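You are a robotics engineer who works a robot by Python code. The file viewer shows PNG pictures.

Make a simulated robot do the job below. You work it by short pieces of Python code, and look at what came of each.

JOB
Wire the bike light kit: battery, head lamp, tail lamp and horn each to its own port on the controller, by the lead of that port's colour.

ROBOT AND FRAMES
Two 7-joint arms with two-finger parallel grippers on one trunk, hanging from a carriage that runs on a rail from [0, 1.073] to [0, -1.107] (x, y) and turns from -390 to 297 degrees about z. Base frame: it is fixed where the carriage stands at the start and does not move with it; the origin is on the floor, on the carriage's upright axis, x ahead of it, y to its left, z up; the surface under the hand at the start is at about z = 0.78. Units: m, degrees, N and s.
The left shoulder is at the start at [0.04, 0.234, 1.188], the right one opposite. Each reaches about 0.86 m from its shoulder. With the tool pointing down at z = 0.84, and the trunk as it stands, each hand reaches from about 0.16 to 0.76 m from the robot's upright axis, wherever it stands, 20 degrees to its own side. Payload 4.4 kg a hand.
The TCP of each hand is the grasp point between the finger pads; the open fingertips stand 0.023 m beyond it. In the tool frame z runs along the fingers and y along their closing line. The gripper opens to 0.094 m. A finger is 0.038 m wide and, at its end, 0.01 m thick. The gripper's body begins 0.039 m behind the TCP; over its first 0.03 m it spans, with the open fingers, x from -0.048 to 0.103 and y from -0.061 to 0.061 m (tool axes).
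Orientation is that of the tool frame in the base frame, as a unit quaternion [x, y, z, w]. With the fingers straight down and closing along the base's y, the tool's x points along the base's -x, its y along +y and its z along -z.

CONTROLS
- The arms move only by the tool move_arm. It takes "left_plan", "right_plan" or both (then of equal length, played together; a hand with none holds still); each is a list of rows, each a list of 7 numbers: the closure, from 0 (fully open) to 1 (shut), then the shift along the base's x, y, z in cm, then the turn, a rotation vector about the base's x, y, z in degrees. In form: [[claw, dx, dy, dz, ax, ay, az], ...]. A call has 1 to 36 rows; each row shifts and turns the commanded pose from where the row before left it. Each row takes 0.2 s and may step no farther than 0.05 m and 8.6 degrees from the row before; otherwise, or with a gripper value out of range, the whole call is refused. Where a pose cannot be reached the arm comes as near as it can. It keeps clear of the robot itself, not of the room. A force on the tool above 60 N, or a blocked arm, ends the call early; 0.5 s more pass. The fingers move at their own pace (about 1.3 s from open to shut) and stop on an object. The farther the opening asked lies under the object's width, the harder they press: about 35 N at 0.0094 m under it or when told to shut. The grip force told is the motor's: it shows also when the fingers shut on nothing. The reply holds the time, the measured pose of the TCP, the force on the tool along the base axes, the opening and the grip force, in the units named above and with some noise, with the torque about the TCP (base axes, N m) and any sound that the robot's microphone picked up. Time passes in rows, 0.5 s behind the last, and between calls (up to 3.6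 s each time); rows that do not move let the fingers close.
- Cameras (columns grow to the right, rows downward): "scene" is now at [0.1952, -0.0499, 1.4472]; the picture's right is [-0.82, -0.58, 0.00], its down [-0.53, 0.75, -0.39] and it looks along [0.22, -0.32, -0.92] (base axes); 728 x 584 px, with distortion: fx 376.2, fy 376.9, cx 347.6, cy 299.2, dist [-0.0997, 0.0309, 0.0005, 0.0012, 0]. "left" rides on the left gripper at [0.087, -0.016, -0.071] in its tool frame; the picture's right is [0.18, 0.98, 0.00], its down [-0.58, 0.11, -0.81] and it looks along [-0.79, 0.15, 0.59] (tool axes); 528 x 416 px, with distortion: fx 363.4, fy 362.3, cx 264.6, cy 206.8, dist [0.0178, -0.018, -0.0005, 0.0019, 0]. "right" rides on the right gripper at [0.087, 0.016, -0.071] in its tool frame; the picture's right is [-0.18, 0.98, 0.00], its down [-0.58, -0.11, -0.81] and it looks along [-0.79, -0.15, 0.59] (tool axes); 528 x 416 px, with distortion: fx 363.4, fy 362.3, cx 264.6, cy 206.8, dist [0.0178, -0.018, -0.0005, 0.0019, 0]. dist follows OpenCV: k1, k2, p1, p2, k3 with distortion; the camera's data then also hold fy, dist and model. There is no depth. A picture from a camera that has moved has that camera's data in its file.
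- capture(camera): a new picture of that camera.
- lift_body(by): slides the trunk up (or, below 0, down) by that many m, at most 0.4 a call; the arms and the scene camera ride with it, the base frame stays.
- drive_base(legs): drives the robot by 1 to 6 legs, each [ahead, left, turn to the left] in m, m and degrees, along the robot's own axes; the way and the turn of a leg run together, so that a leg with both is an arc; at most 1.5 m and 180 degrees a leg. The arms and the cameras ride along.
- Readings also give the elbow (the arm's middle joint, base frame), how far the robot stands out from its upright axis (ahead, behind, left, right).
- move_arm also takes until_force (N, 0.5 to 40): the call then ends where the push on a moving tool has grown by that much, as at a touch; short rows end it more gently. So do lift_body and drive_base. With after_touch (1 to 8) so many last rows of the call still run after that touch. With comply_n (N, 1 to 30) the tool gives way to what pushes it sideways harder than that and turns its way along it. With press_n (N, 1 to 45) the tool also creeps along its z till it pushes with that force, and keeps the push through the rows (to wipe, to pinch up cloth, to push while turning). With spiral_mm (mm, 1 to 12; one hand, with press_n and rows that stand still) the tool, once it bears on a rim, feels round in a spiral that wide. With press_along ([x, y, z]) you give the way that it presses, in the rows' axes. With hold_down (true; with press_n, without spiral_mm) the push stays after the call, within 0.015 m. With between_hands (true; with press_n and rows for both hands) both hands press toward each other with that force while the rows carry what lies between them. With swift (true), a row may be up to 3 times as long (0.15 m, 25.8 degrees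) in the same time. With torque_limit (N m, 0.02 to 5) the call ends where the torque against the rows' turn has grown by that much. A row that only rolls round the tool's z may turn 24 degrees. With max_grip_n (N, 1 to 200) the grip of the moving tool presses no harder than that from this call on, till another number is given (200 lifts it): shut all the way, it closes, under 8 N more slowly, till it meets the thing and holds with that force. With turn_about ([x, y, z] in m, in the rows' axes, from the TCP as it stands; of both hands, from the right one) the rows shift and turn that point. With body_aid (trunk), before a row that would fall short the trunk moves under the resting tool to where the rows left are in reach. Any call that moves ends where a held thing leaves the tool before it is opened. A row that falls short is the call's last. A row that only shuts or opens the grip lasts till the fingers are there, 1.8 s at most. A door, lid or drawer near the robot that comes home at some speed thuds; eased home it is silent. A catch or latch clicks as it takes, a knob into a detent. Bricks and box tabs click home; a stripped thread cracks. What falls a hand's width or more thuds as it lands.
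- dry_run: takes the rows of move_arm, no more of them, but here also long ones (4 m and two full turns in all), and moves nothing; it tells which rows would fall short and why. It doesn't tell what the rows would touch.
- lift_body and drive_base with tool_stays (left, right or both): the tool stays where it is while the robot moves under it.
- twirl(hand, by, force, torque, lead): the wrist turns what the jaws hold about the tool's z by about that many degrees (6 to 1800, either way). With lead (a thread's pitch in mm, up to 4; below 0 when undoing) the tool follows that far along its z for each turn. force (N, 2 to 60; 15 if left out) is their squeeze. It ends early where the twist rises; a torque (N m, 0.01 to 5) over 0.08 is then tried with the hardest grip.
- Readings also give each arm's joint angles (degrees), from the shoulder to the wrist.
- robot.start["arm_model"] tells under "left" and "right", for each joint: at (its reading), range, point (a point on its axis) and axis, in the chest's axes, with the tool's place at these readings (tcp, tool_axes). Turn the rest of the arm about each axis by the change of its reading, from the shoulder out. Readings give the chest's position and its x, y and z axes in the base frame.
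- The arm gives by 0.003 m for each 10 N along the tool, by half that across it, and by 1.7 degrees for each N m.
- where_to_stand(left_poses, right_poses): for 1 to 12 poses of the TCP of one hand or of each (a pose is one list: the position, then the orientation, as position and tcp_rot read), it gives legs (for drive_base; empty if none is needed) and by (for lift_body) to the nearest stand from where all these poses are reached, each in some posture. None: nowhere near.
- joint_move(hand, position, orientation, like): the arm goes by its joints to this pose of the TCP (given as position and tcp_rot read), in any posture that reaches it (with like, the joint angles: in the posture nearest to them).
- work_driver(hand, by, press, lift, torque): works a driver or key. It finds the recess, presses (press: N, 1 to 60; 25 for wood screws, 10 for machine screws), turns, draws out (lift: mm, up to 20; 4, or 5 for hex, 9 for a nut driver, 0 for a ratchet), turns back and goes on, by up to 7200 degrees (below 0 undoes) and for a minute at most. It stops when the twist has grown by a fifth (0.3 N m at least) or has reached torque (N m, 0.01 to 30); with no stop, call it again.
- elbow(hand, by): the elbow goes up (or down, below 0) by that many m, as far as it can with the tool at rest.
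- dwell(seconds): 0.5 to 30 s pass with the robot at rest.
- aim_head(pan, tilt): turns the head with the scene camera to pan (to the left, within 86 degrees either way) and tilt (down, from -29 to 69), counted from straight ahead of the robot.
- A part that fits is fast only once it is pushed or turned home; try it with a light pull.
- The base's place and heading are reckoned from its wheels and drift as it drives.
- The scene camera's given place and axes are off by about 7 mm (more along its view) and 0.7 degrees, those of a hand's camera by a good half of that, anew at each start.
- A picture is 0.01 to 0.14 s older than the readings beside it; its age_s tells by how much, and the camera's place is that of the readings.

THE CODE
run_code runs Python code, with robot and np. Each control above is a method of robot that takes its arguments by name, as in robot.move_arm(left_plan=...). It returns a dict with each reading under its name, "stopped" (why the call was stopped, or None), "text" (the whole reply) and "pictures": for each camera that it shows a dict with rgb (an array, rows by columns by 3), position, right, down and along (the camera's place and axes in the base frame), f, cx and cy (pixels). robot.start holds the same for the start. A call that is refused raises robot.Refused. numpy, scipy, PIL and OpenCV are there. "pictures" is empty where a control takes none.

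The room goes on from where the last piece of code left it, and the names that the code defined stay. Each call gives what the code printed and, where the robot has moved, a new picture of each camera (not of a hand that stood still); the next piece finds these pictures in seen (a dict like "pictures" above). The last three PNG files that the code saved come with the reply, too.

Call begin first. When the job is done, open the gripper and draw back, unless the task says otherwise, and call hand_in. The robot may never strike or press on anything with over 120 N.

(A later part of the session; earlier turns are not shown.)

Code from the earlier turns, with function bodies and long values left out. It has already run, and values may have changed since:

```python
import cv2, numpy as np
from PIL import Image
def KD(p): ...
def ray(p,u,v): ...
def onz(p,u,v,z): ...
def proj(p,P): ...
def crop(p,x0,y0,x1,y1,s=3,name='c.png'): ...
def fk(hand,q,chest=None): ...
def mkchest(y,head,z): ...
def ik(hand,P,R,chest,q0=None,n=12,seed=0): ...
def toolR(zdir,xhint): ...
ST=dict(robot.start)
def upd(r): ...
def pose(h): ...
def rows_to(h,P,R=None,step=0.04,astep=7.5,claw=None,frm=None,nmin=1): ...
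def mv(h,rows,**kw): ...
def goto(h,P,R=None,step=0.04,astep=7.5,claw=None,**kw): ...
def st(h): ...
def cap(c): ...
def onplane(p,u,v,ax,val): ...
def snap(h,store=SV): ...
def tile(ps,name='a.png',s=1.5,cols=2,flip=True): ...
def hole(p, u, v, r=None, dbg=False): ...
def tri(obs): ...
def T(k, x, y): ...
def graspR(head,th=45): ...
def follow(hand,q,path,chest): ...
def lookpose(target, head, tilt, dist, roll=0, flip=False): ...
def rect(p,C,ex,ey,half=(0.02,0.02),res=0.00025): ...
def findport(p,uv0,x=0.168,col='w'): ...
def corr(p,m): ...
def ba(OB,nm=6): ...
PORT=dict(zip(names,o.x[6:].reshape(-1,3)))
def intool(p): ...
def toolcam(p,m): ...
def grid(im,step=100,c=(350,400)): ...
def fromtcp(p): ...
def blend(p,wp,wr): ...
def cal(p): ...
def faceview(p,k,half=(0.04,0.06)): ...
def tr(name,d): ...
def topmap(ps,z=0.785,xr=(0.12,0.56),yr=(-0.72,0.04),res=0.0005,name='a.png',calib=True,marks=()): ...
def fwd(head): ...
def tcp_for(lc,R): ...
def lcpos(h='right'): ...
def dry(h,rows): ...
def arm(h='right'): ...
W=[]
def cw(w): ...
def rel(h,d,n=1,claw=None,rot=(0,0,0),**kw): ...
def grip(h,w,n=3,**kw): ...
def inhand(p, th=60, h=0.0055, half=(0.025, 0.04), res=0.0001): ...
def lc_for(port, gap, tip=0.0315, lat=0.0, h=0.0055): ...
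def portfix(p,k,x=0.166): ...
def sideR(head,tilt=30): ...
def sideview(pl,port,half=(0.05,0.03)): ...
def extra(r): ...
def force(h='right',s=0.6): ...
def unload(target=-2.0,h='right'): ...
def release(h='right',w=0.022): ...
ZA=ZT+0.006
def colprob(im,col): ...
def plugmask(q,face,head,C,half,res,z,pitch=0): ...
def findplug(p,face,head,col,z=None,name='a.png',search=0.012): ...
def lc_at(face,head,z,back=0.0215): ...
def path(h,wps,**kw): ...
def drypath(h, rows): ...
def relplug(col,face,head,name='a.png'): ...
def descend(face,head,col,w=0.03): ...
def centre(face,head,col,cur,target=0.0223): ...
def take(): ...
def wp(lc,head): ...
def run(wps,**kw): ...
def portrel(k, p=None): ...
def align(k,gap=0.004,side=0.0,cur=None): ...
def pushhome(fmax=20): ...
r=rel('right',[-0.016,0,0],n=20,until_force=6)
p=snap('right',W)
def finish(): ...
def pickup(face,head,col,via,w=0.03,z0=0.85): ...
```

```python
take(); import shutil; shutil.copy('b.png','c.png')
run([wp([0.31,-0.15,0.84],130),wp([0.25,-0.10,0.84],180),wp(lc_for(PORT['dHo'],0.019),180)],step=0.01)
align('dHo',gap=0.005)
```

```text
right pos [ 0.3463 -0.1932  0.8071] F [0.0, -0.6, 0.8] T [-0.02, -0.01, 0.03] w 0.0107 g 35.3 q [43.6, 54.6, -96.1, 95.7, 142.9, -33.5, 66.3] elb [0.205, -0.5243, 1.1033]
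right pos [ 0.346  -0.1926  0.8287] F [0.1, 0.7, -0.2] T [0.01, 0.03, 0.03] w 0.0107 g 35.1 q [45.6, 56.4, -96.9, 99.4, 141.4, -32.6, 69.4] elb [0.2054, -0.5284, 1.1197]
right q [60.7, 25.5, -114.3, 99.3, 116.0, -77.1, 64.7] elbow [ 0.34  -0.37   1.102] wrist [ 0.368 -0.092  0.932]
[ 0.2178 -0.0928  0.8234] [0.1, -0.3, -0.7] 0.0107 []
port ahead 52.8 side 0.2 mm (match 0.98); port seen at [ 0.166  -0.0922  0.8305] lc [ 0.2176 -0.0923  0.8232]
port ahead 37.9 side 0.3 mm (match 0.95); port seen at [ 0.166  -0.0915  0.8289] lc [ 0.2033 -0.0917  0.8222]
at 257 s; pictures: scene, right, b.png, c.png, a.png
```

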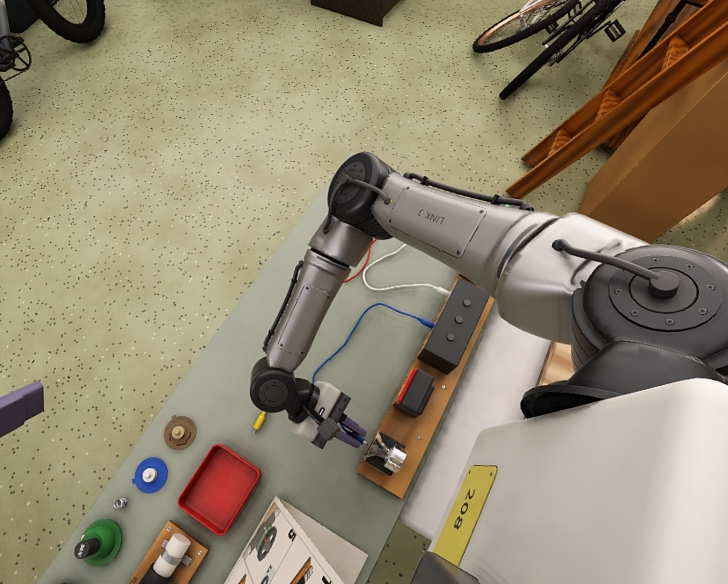

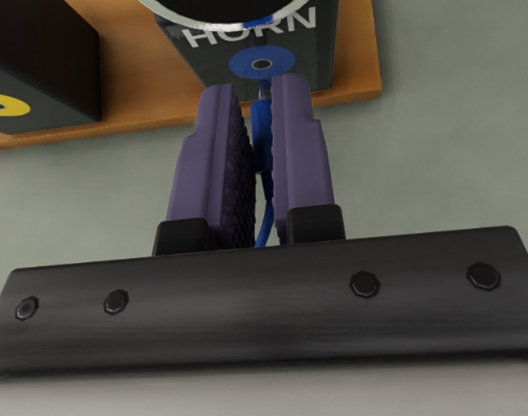

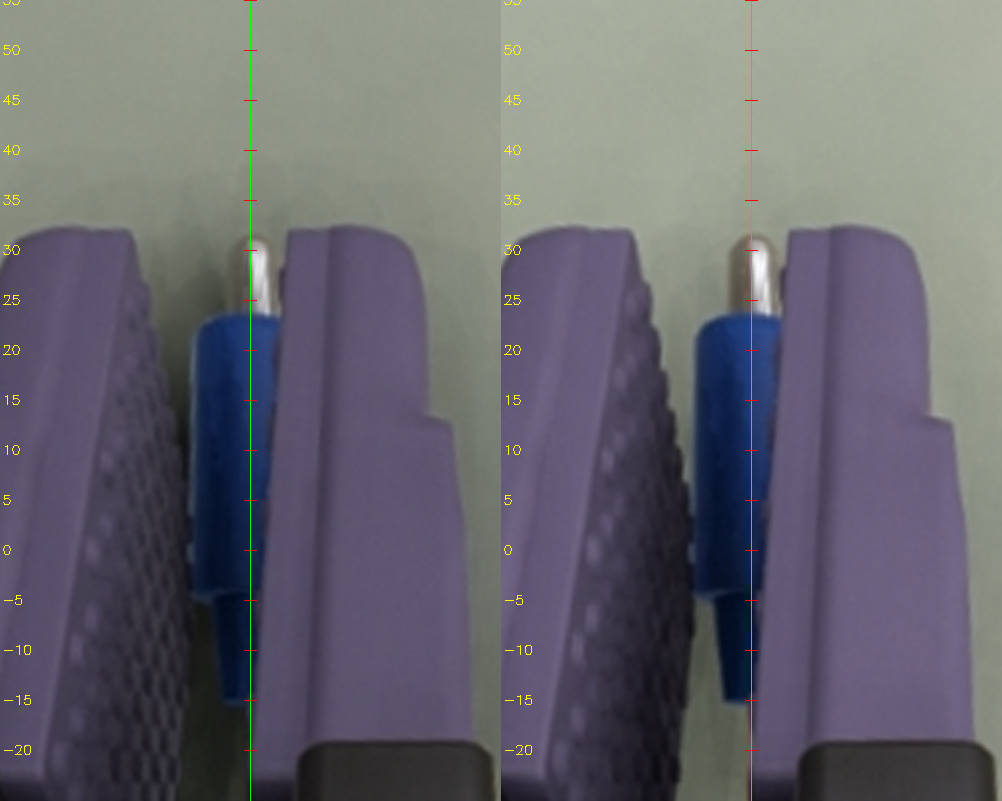

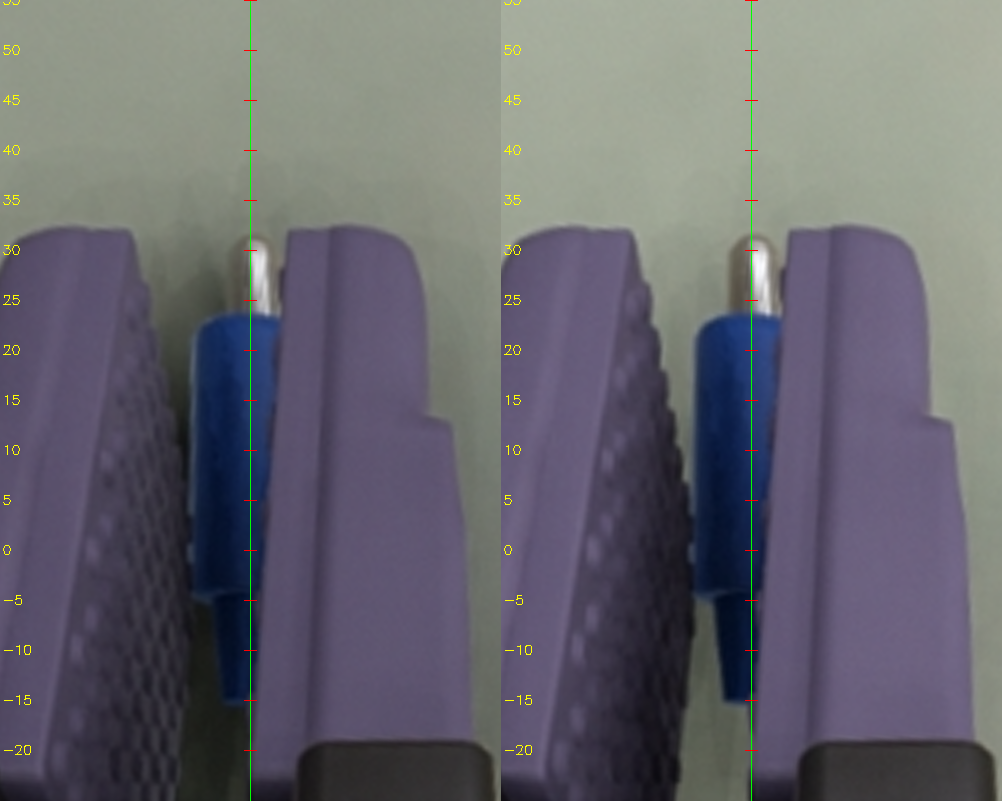

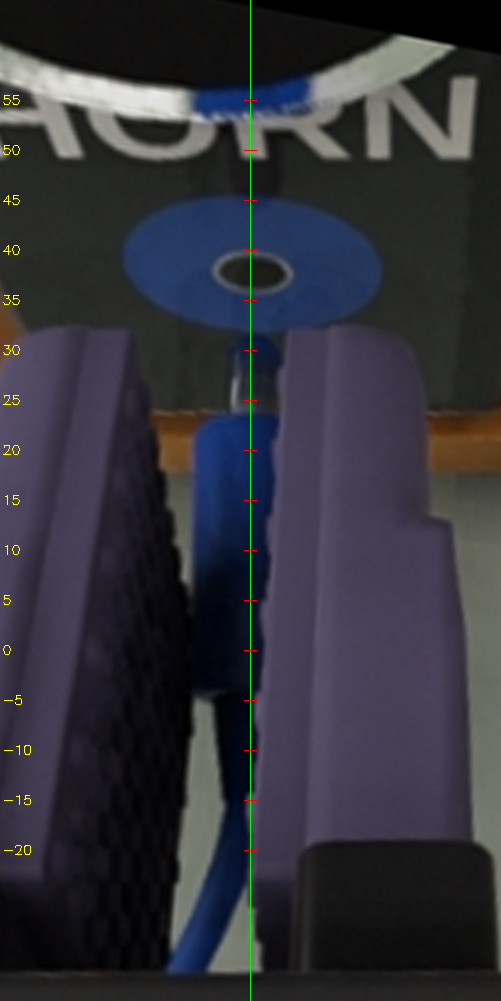

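```python
def enter():
    r=rel('right',[-0.018,0,0],n=22,until_force=6); st('right'); lc=lcpos(); print(lc.round(4))
    p=snap('right',W); Image.fromarray(inhand(p)).save('c.png')
    return lc[0]<0.1955
if enter(): print('snapped',finish())
```

```text
STOPPED stopped in row 20 (right hand): the force on the tool changed by as much as was asked; the commanded pose now lies on the row's line, as far along as the tool got
right pos [ 0.2017 -0.0917  0.8512] F [1.9, -0.5, 0.3] T [-0.04, -0.11, 0.02] w 0.0106 g 34.8 q [59.5, 26.2, -115.1, 103.2, 113.5, -74.5, 67.7] elb [0.3335, -0.3733, 1.0959]
[ 0.1914 -0.0917  0.8232]
[ 0.1914 -0.0917  0.8234] [6.4, 0.0, -1.9] 0.0106 []
[ 0.1915 -0.0929  0.8224] [9.1, -0.2, -2.2] 0.0106 []
[ 0.1903 -0.092   0.8229] [10.5, -1.6, 0.6] 0.0106 []
[ 0.1861 -0.0924  0.8215] [9.9, -2.1, -0.4] 0.0106 ['heard: snap', 'heard: snap']
[ 0.1861 -0.0925  0.8216] [12.6, -1.2, 0.9] 0.0106 []
  F [12.4 -0.3  0. ] [ 0.1861 -0.0925  0.8216]
  F [6.3 1.7 0.4] [ 0.186  -0.0925  0.8214]
  F [ 1.2 -0.1  2.4] [ 0.186  -0.0924  0.8212]
  F [-1.2  1.3  3.4] [ 0.186  -0.0924  0.8211]
  F [-2.1 -0.9  3.4] [ 0.1873 -0.0912  0.8219]
snapped True
at 279 s; pictures: scene, right, c.png, b.png, a.png
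```

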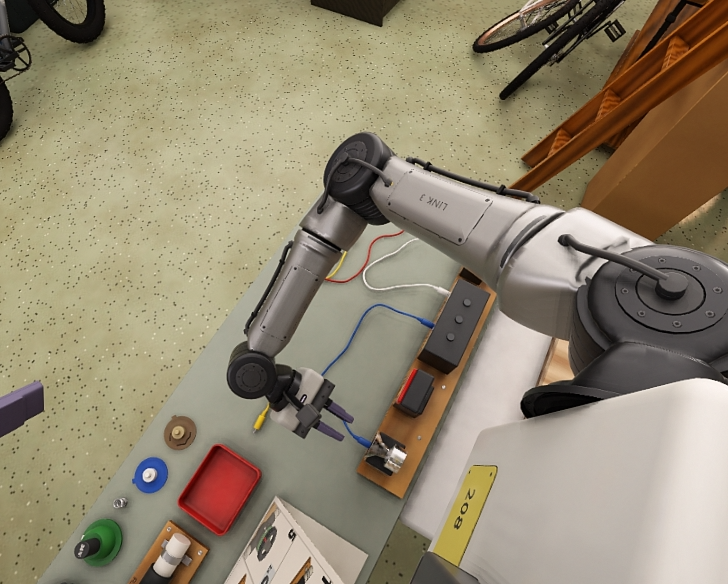

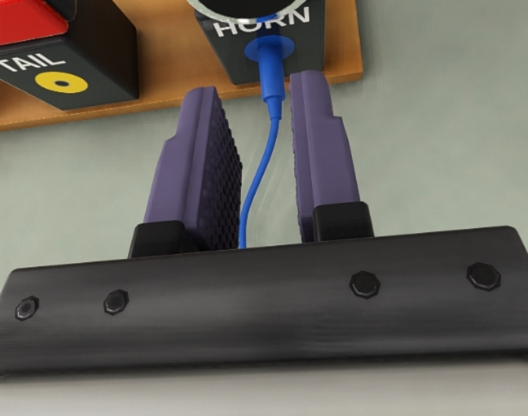

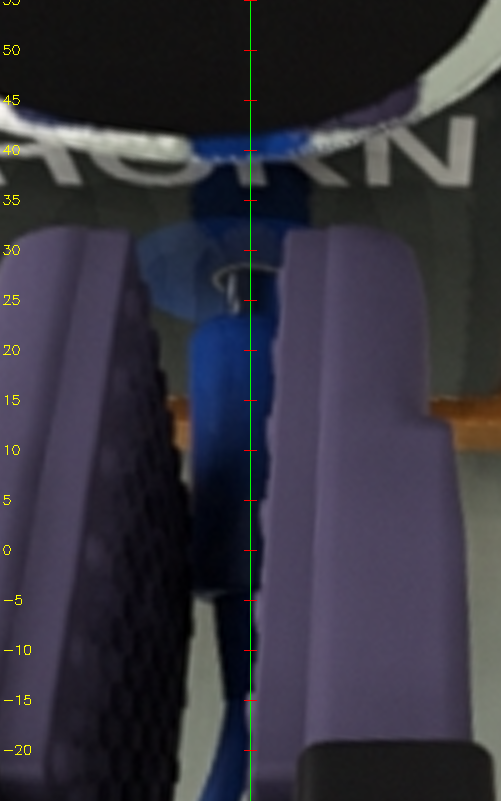

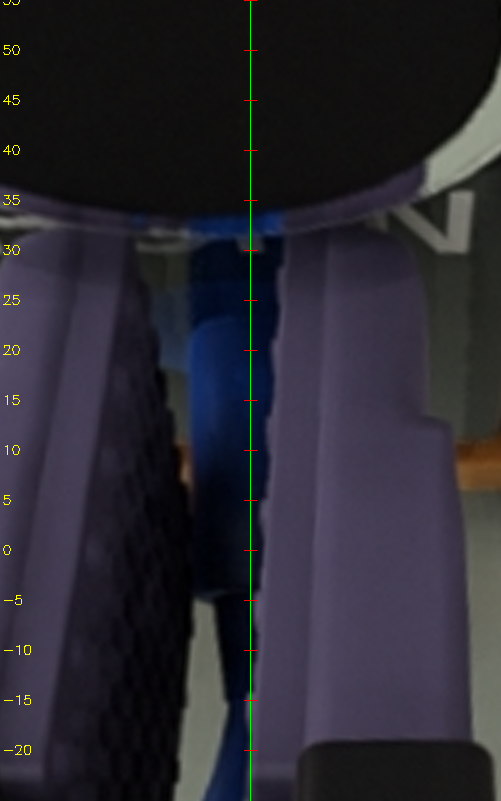

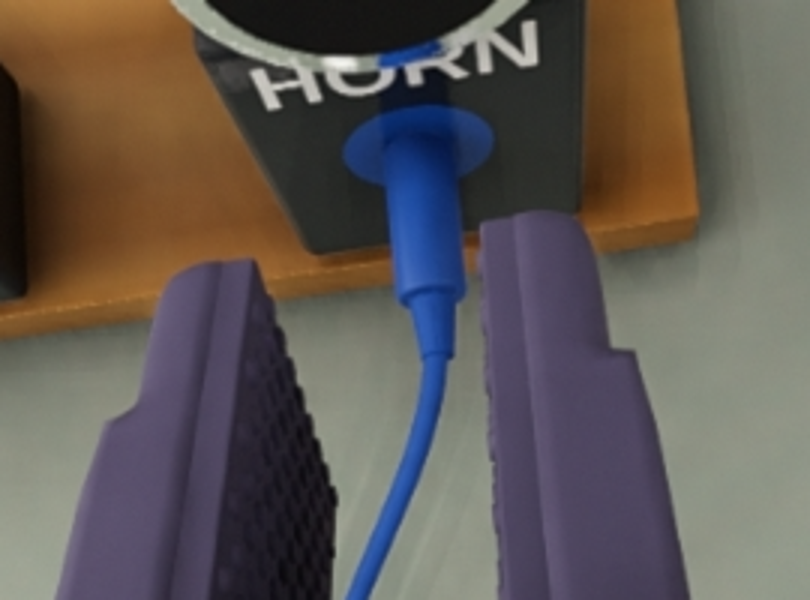

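```python
run([wp([0.27,-0.15,0.93],180),wp([0.29,-0.40,0.94],180),wp([0.30,-0.56,0.94],-150)],step=0.03,astep=7)
sc=cap('scene'); _=topmap([sc],name='c.png')
pickup(np.array([0.311,-0.641]),-102,'r',[wp([0.31,-0.61,0.90],-115)])
```

```text
right q [79.3, 70.5, -117.2, 94.4, 80.2, -113.3, -2.4] elbow [ 0.187 -0.578  1.247] wrist [ 0.43  -0.487  1.048]
[ 0.2975 -0.5606  0.9401] [-0.6, 1.4, -0.2] 0.0215 []
right q [70.4, 70.2, -124.6, 98.0, 37.0, -92.7, -23.0] elbow [ 0.177 -0.579  1.216] wrist [ 0.348 -0.474  0.958]
[ 0.317  -0.6203  0.8505] [-0.5, -0.4, -0.3] 0.0401 []
plug face [ 0.309  -0.6393] head -103.7 fill 0.98
goto err 0.003 0.2 []
goto err 0.0038 0.2 []
[ 0.315  -0.6149  0.7899]
STOPPED stopped in row 11 (right hand): the force on the tool changed by as much as was asked; the commanded pose now lies on the row's line, as far along as the tool got
touch at [ 0.3154 -0.6179  0.7808] [-1.4, 0.3, 1.2] [0.04, 0.04, 0.02]
right q [60.9, 61.5, -123.4, 85.8, 39.7, -86.5, -18.2] elbow [ 0.208 -0.552  1.171] wrist [ 0.351 -0.472  0.888]
plug face [ 0.3079 -0.641 ] head -103.7 fill 0.99
in hand: ahead 24.1 mm, left -1.9 mm, turn 0.0
plug face [ 0.3092 -0.6402] head -103.6 fill 0.99
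in hand: ahead 22.0 mm, left 0.5 mm, turn 0.1
[ 0.3139984  -0.61866094  0.77975385] [-0.3, -0.2, -0.3]
at 292 s; pictures: scene, right, c.png, a.png
```

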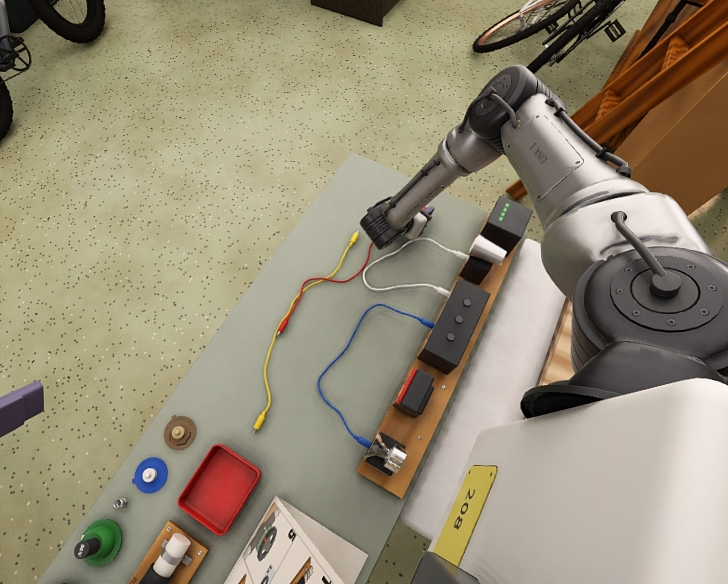

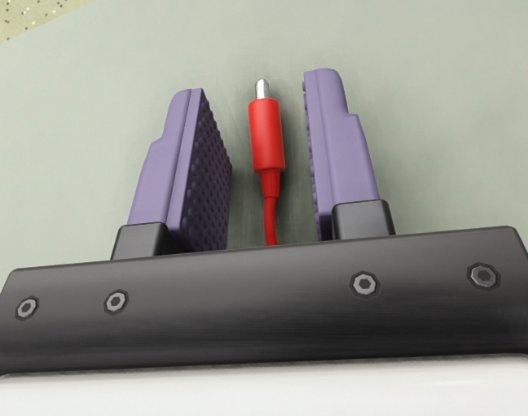

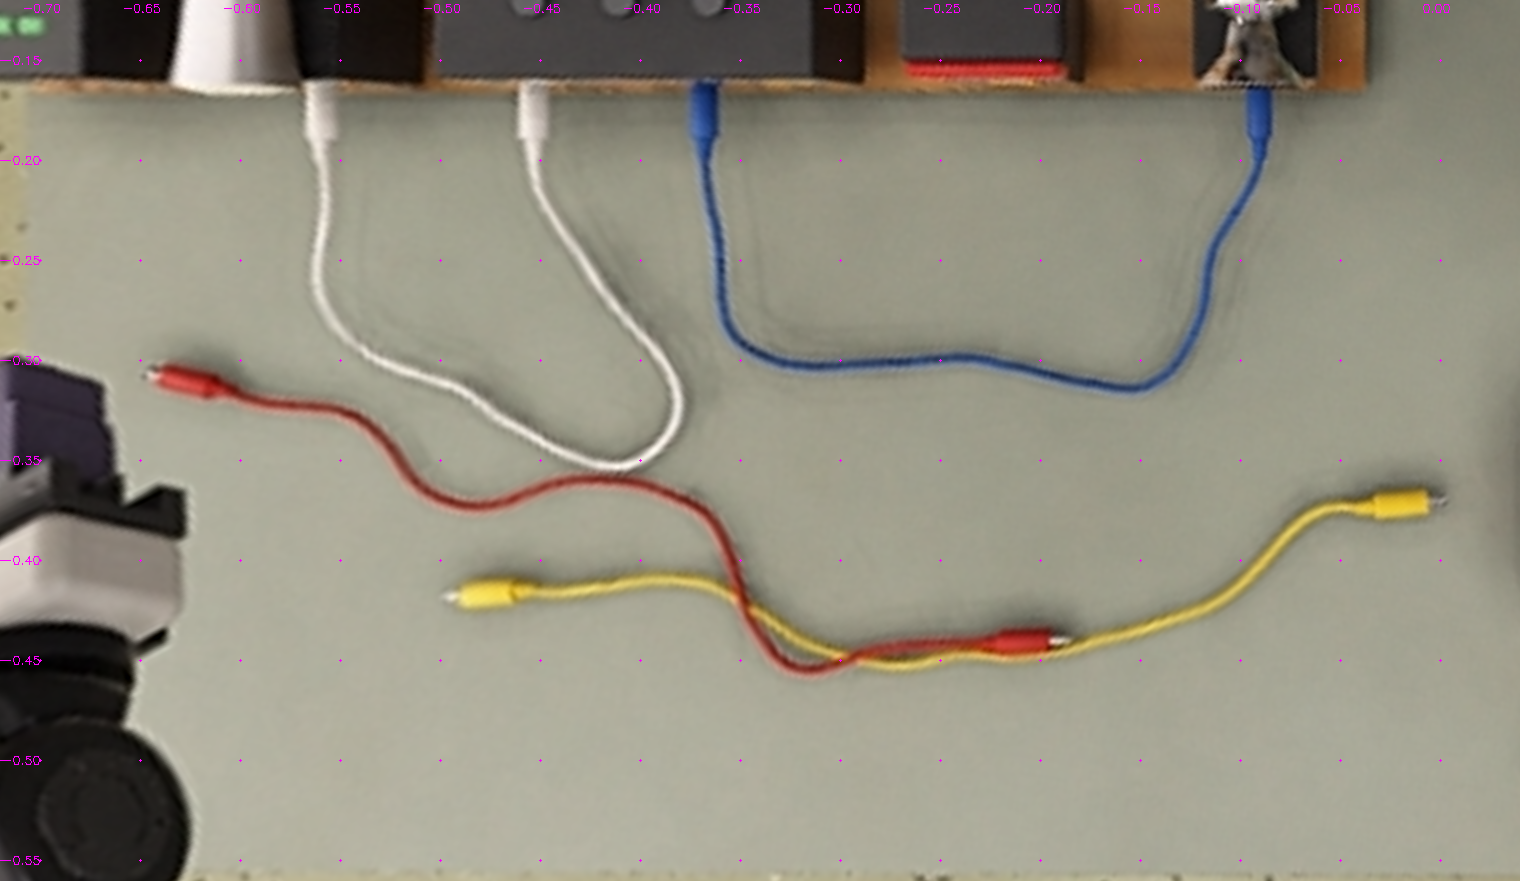

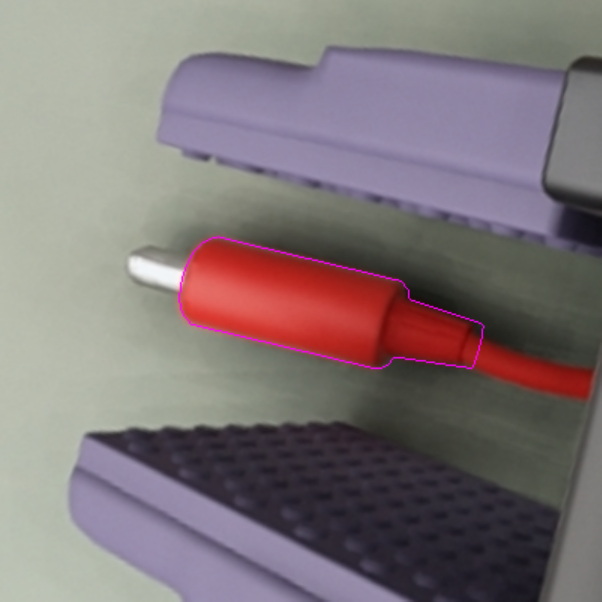

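```python
take()
run([wp([0.29,-0.635,0.835],-140),wp([0.25,-0.648,0.835],180),wp(lc_for(PORT['dB'],0.021),180)],step=0.01)
cur=portrel('dB'); print(findport(cal(W[-1]),proj(cal(W[-1]),PORT['dB'])[0],x=0.166,col='r'))
align('dB',gap=0.006,cur=cur)
```

```text
right pos [ 0.3165 -0.6085  0.8077] F [0.3, -0.6, -0.2] T [-0.02, -0.03, -0.01] w 0.0102 g 34.9 q [60.8, 61.9, -123.4, 86.1, 39.6, -86.2, -18.3] elb [0.203, -0.5524, 1.1718]
right pos [ 0.3148 -0.6091  0.8276] F [-1.0, -0.6, 0.2] T [0.01, -0.01, 0.01] w 0.0102 g 34.4 q [62.9, 64.5, -123.0, 89.7, 39.0, -88.3, -19.4] elb [0.1969, -0.5613, 1.1865]
right q [52.7, 68.3, -105.7, 61.1, 94.1, -98.8, -8.1] elbow [ 0.166 -0.57   1.178] wrist [ 0.368 -0.646  0.932]
[ 0.2194 -0.648   0.823 ] [-0.1, 0.0, 0.6] 0.0102 []
port ahead 53.0 side 1.2 mm (match 0.97); port seen at [ 0.166  -0.6468  0.8285] lc [ 0.2188 -0.6477  0.8227]
(array([260.41046143,  26.44369698]), np.float32(0.9745386), 13)
port ahead 37.9 side -0.8 mm (match 0.96); port seen at [ 0.166 -0.647  0.831] lc [ 0.2023 -0.6463  0.8224]
port ahead 38.5 side -0.0 mm (match 0.96); port seen at [ 0.166  -0.6471  0.8294] lc [ 0.2035 -0.647   0.8221]
at 304 s; pictures: scene, right, b.png, a.png
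```

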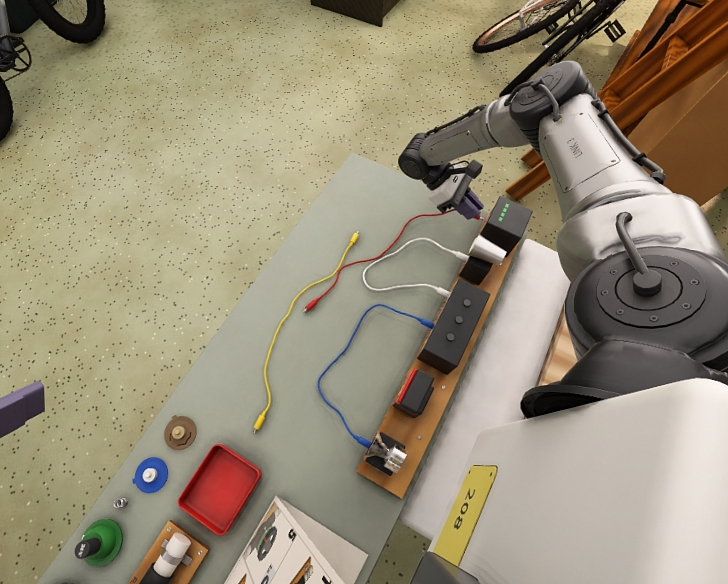

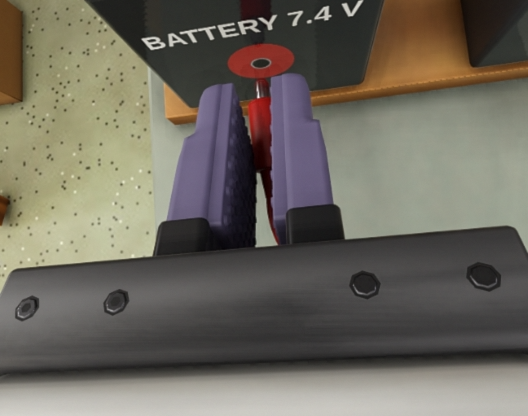

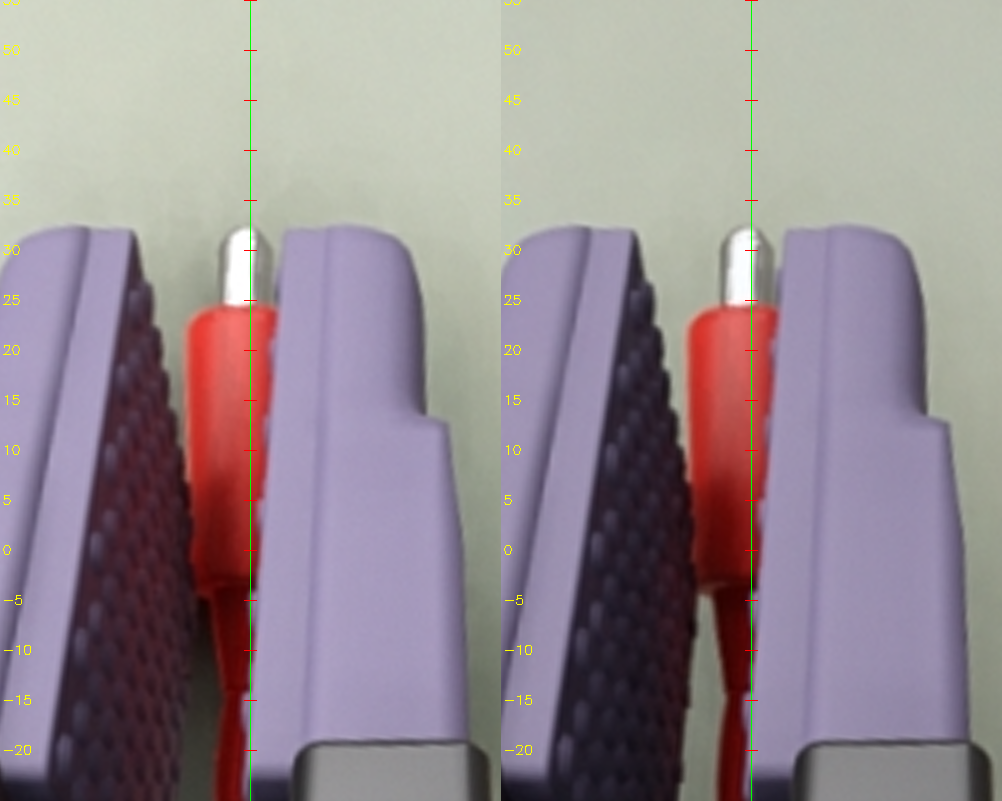

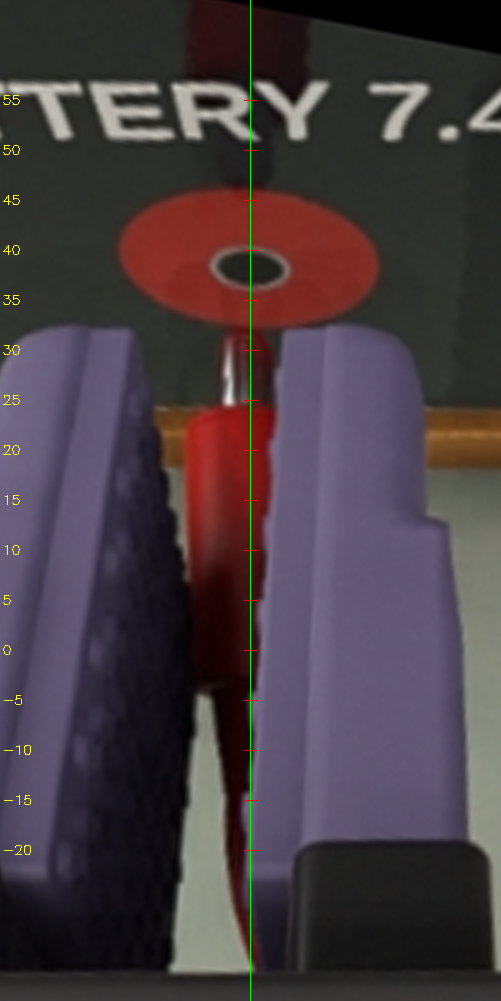

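```python
rel('right',[0,0.0003,0],n=1)
if enter(): print('snapped',finish())
```

```text
STOPPED stopped in row 20 (right hand): the force on the tool changed by as much as was asked; the commanded pose now lies on the row's line, as far along as the tool got
right pos [ 0.2024 -0.6472  0.8519] F [1.6, 0.6, 0.3] T [0.01, -0.07, -0.05] w 0.0102 g 35.1 q [50.9, 71.6, -105.3, 66.0, 93.7, -96.6, -6.3] elb [0.149, -0.5801, 1.187]
[ 0.1921 -0.6473  0.8239]
[ 0.1922 -0.6473  0.824 ] [5.0, 0.5, -0.6] 0.0102 []
[ 0.1919 -0.6457  0.8224] [8.0, 0.2, -1.8] 0.0102 []
[ 0.1923 -0.6466  0.8231] [10.4, -1.9, -2.1] 0.0102 []
[ 0.1881 -0.6475  0.8226] [8.4, -0.5, 0.0] 0.0102 ['heard: snap', 'heard: snap']
[ 0.1868 -0.6467  0.8226] [11.7, -0.3, -1.1] 0.0102 []
  F [11.7 -0.4 -2.5] [ 0.1868 -0.6468  0.8226]
  F [5.1 1.5 2.5] [ 0.1868 -0.6469  0.8222]
  F [-0.3  0.  -0.1] [ 0.1875 -0.648   0.8219]
  F [-2.   1.5  0.8] [ 0.1875 -0.6481  0.8218]
snapped True
at 324 s; pictures: scene, right, c.png, b.png, a.png
```

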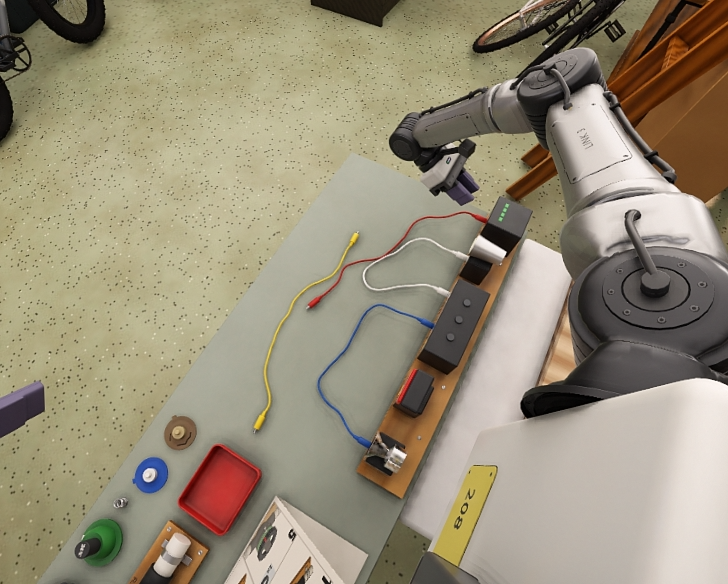

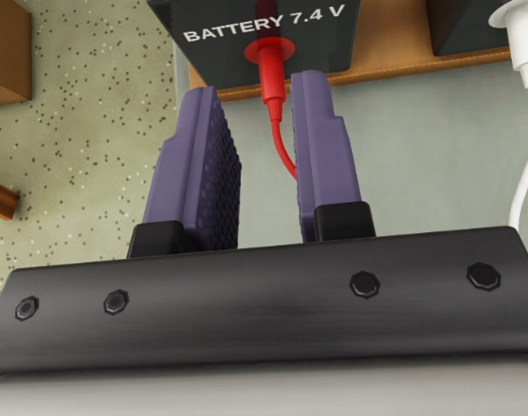

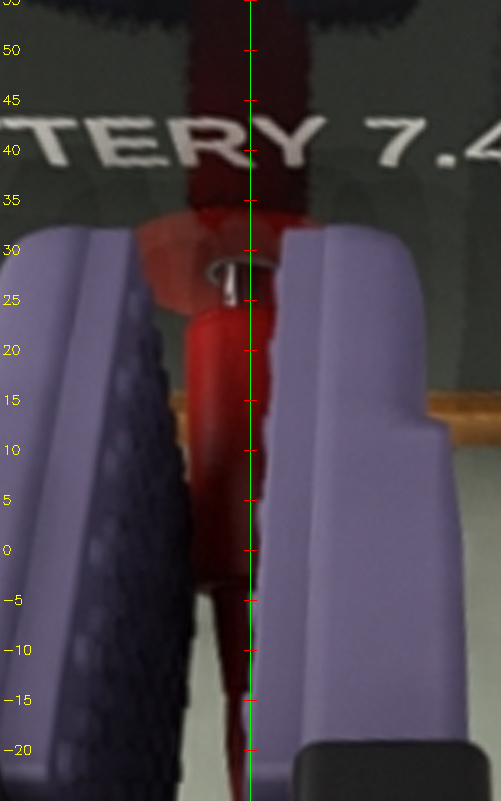

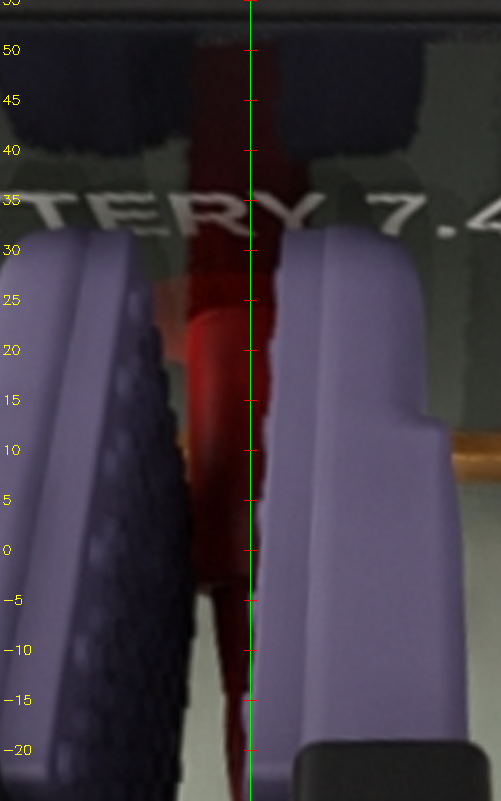

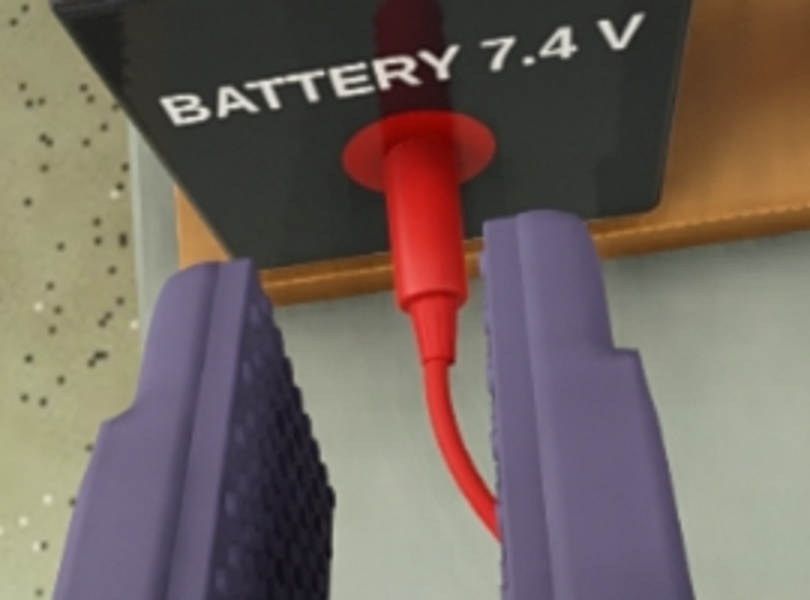

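```python
sc=cap('scene'); _=topmap([sc],name='c.png')
t=onz(sc,308,307,ZA); b=onz(sc,322,296,ZA); print(t,b)
face,head,_=findplug(sc,t[:2],np.degrees(np.arctan2(*(t-b)[1::-1])),'r',name=None)
pickup(face+[0.002,-0.002],head,'r',[wp([0.29,-0.60,0.93],180),wp([0.35,-0.42,0.92],130)],w=0.028)
```

```text
[ 0.41612229 -0.27235254  0.7865    ] [ 0.40326543 -0.30974254  0.7865    ]
plug face [ 0.4154 -0.276 ] head 72.3 fill 0.99
right q [38.6, 69.3, -81.9, 98.5, 153.9, -30.1, 69.6] elbow [ 0.143 -0.574  1.164] wrist [ 0.364 -0.444  0.961]
[ 0.41   -0.2998  0.8512] [-0.5, -0.1, -0.2] 0.0402 []
plug face [ 0.416  -0.2781] head 72.3 fill 0.98
goto err 0.0034 0.2 []
goto err 0.0032 0.3 []
[ 0.4111 -0.2989  0.7918]
STOPPED stopped in row 13 (right hand): the force on the tool changed by as much as was asked; the commanded pose now lies on the row's line, as far along as the tool got
touch at [ 0.4111 -0.3003  0.7794] [-0.4, 0.7, 0.2] [0.03, -0.02, 0.02]
right q [21.3, 59.9, -63.7, 86.5, 145.1, -36.2, 68.2] elbow [ 0.129 -0.545  1.095] wrist [ 0.363 -0.444  0.889]
plug face [ 0.4169 -0.2781] head 72.3 fill 0.99
in hand: ahead 22.9 mm, left 1.3 mm, turn 0.2
plug face [ 0.4153 -0.2777] head 72.1 fill 0.99
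in hand: ahead 21.7 mm, left 0.0 mm, turn 0.2
[ 0.40858691 -0.29824772  0.77998081] [0.5, 0.0, -0.5]
at 337 s; pictures: scene, right, c.png, a.png
```

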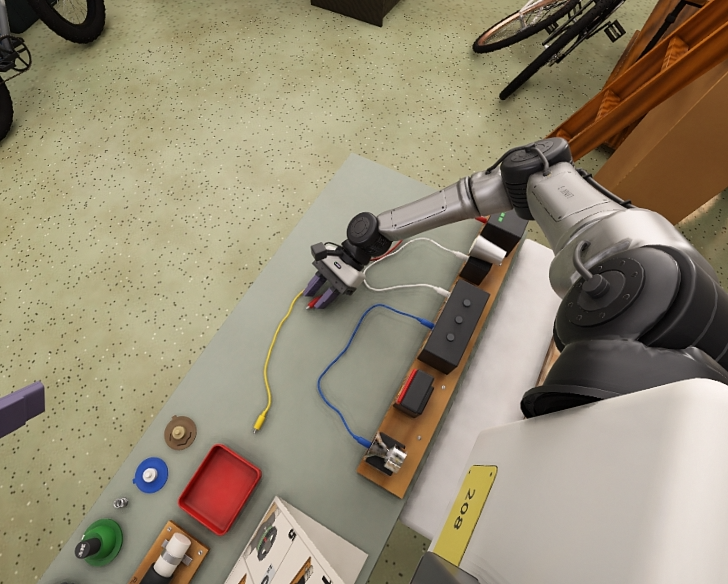

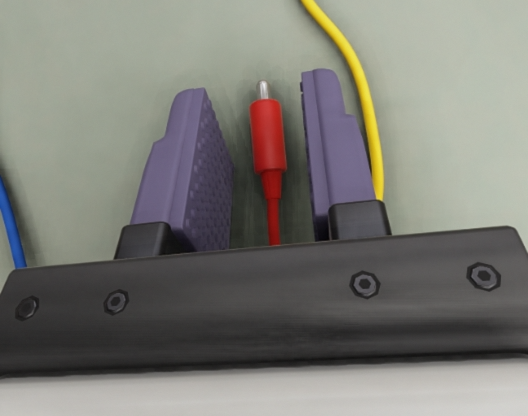

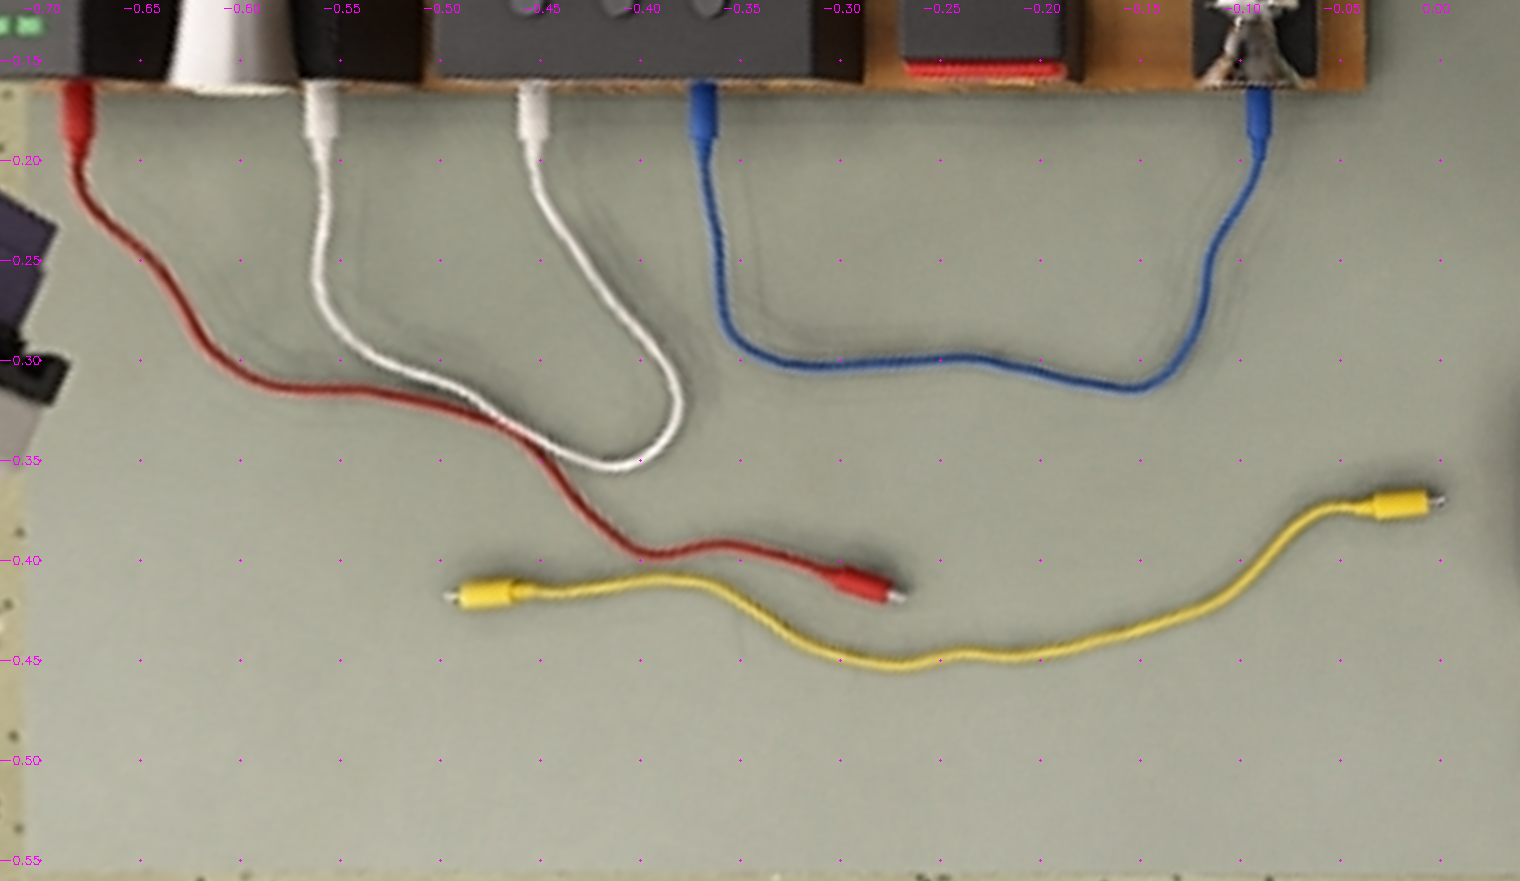

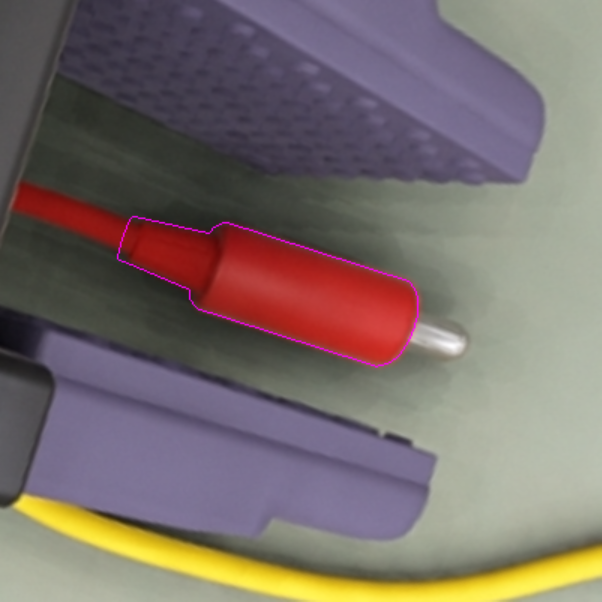

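```python
take()
run([wp([0.37,-0.34,0.86],110),wp([0.29,-0.38,0.875],160),wp([0.235,-0.3925,0.86],180),wp(lc_for(PORT['cB'],0.019),180)],step=0.012)
align('cB',gap=0.005)
```

```text
right pos [ 0.4052 -0.3082  0.8079] F [-0.5, 0.3, 0.5] T [-0.02, -0.01, 0.02] w 0.0102 g 34.9 q [21.3, 59.9, -63.8, 86.8, 145.0, -35.8, 68.3] elb [0.1302, -0.5413, 1.0949]
right pos [ 0.4052 -0.3083  0.8291] F [-0.3, -1.5, -0.7] T [0.02, 0.03, 0.03] w 0.0102 g 35.7 q [22.1, 62.3, -64.0, 90.5, 144.2, -34.7, 71.0] elb [0.1264, -0.554, 1.108]
right q [35.9, 62.6, -81.2, 97.8, 94.5, -103.4, 35.5] elbow [ 0.162 -0.552  1.128] wrist [ 0.367 -0.391  0.93 ]
[ 0.2163 -0.3914  0.8211] [0.2, -0.2, -1.0] 0.0102 []
port ahead 51.9 side 0.2 mm (match 0.97); port seen at [ 0.166  -0.3915  0.8286] lc [ 0.2167 -0.3916  0.8214]
port ahead 36.9 side 0.7 mm (match 0.93); port seen at [ 0.166  -0.392   0.8308] lc [ 0.2024 -0.3926  0.8243]
port ahead 37.8 side -0.8 mm (match 0.95); port seen at [ 0.166  -0.3917  0.8283] lc [ 0.2037 -0.3907  0.8227]
port ahead 38.4 side -0.3 mm (match 0.96); port seen at [ 0.166  -0.3921  0.8282] lc [ 0.204  -0.3916  0.8221]
at 351 s; pictures: scene, right, b.png, a.png
```

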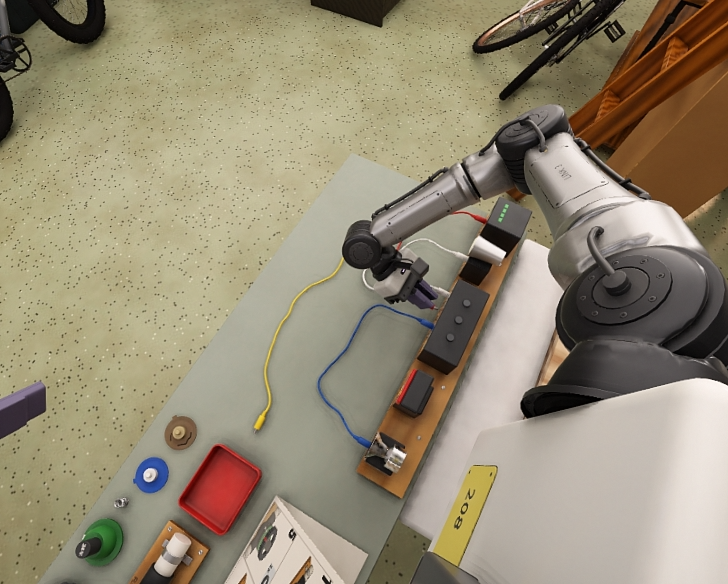

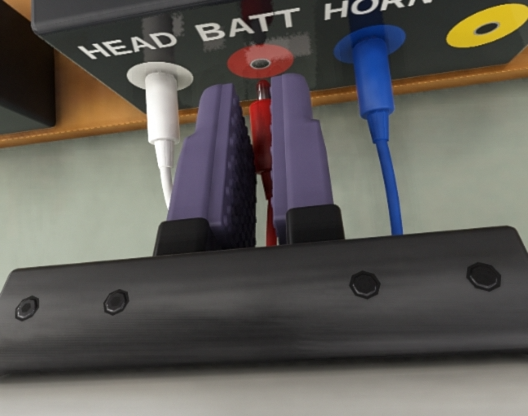

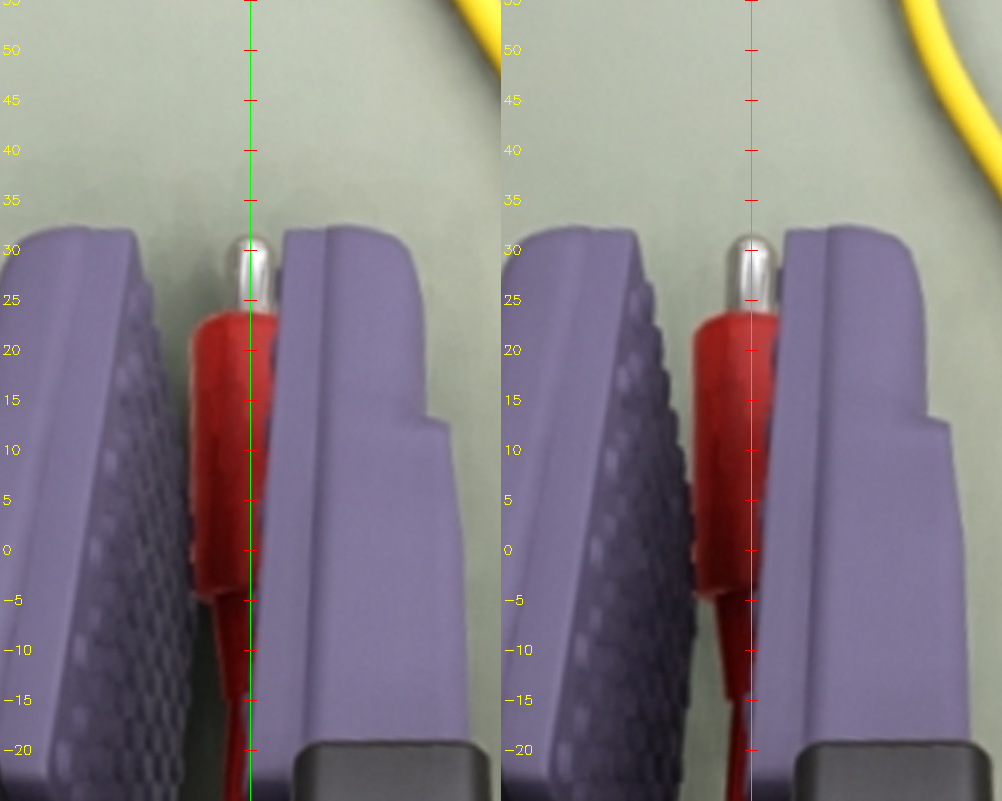

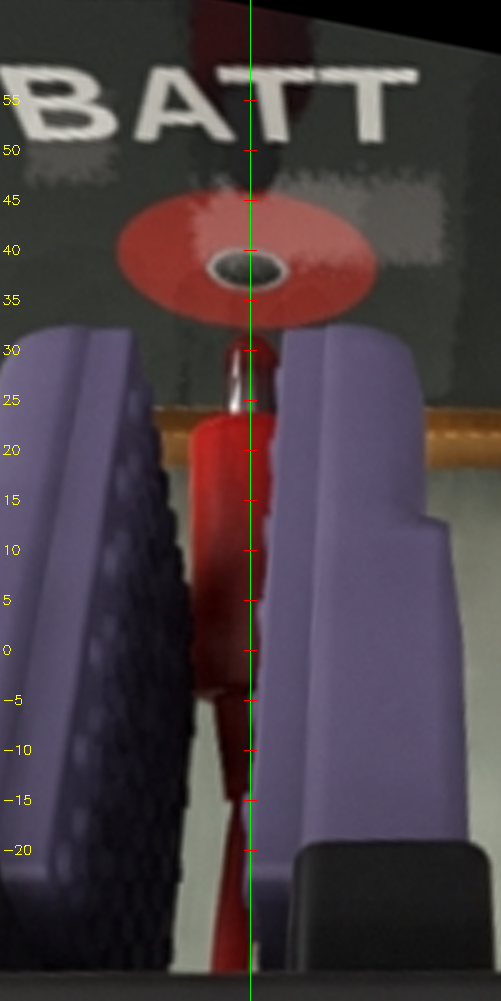

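```python
rel('right',[0,-0.0003,0],n=1)
if enter(): print('snapped',finish())
```

```text
STOPPED stopped in row 19 (right hand): the force on the tool changed by as much as was asked; the commanded pose now lies on the row's line, as far along as the tool got
right pos [ 0.2027 -0.3913  0.8492] F [2.0, 2.0, -1.0] T [0.03, -0.07, -0.05] w 0.0103 g 34.3 q [33.7, 64.9, -81.4, 101.5, 93.7, -101.0, 36.7] elb [0.1492, -0.5615, 1.1348]
[ 0.1925 -0.3912  0.8212]
[ 0.1925 -0.3911  0.8213] [5.0, 2.2, -1.3] 0.0103 []
[ 0.1918 -0.3929  0.8211] [7.6, -0.3, -2.5] 0.0104 []
[ 0.1913 -0.3928  0.8213] [9.6, -2.8, -2.9] 0.0104 []
[ 0.1886 -0.3933  0.8232] [7.3, -0.2, 1.4] 0.0104 ['heard: snap', 'heard: snap']
[ 0.1872 -0.3921  0.8222] [10.5, 1.9, 0.5] 0.0104 []
  F [11.4  1.3  1.1] [ 0.1874 -0.392   0.8221]
  F [ 5.4 -0.3  2.5] [ 0.1872 -0.392   0.8219]
  F [ 0.4 -0.4  3.2] [ 0.1864 -0.3923  0.8214]
  F [-1.6 -0.3  3.2] [ 0.1864 -0.3924  0.8213]
snapped True
at 371 s; pictures: scene, right, c.png, b.png, a.png
```

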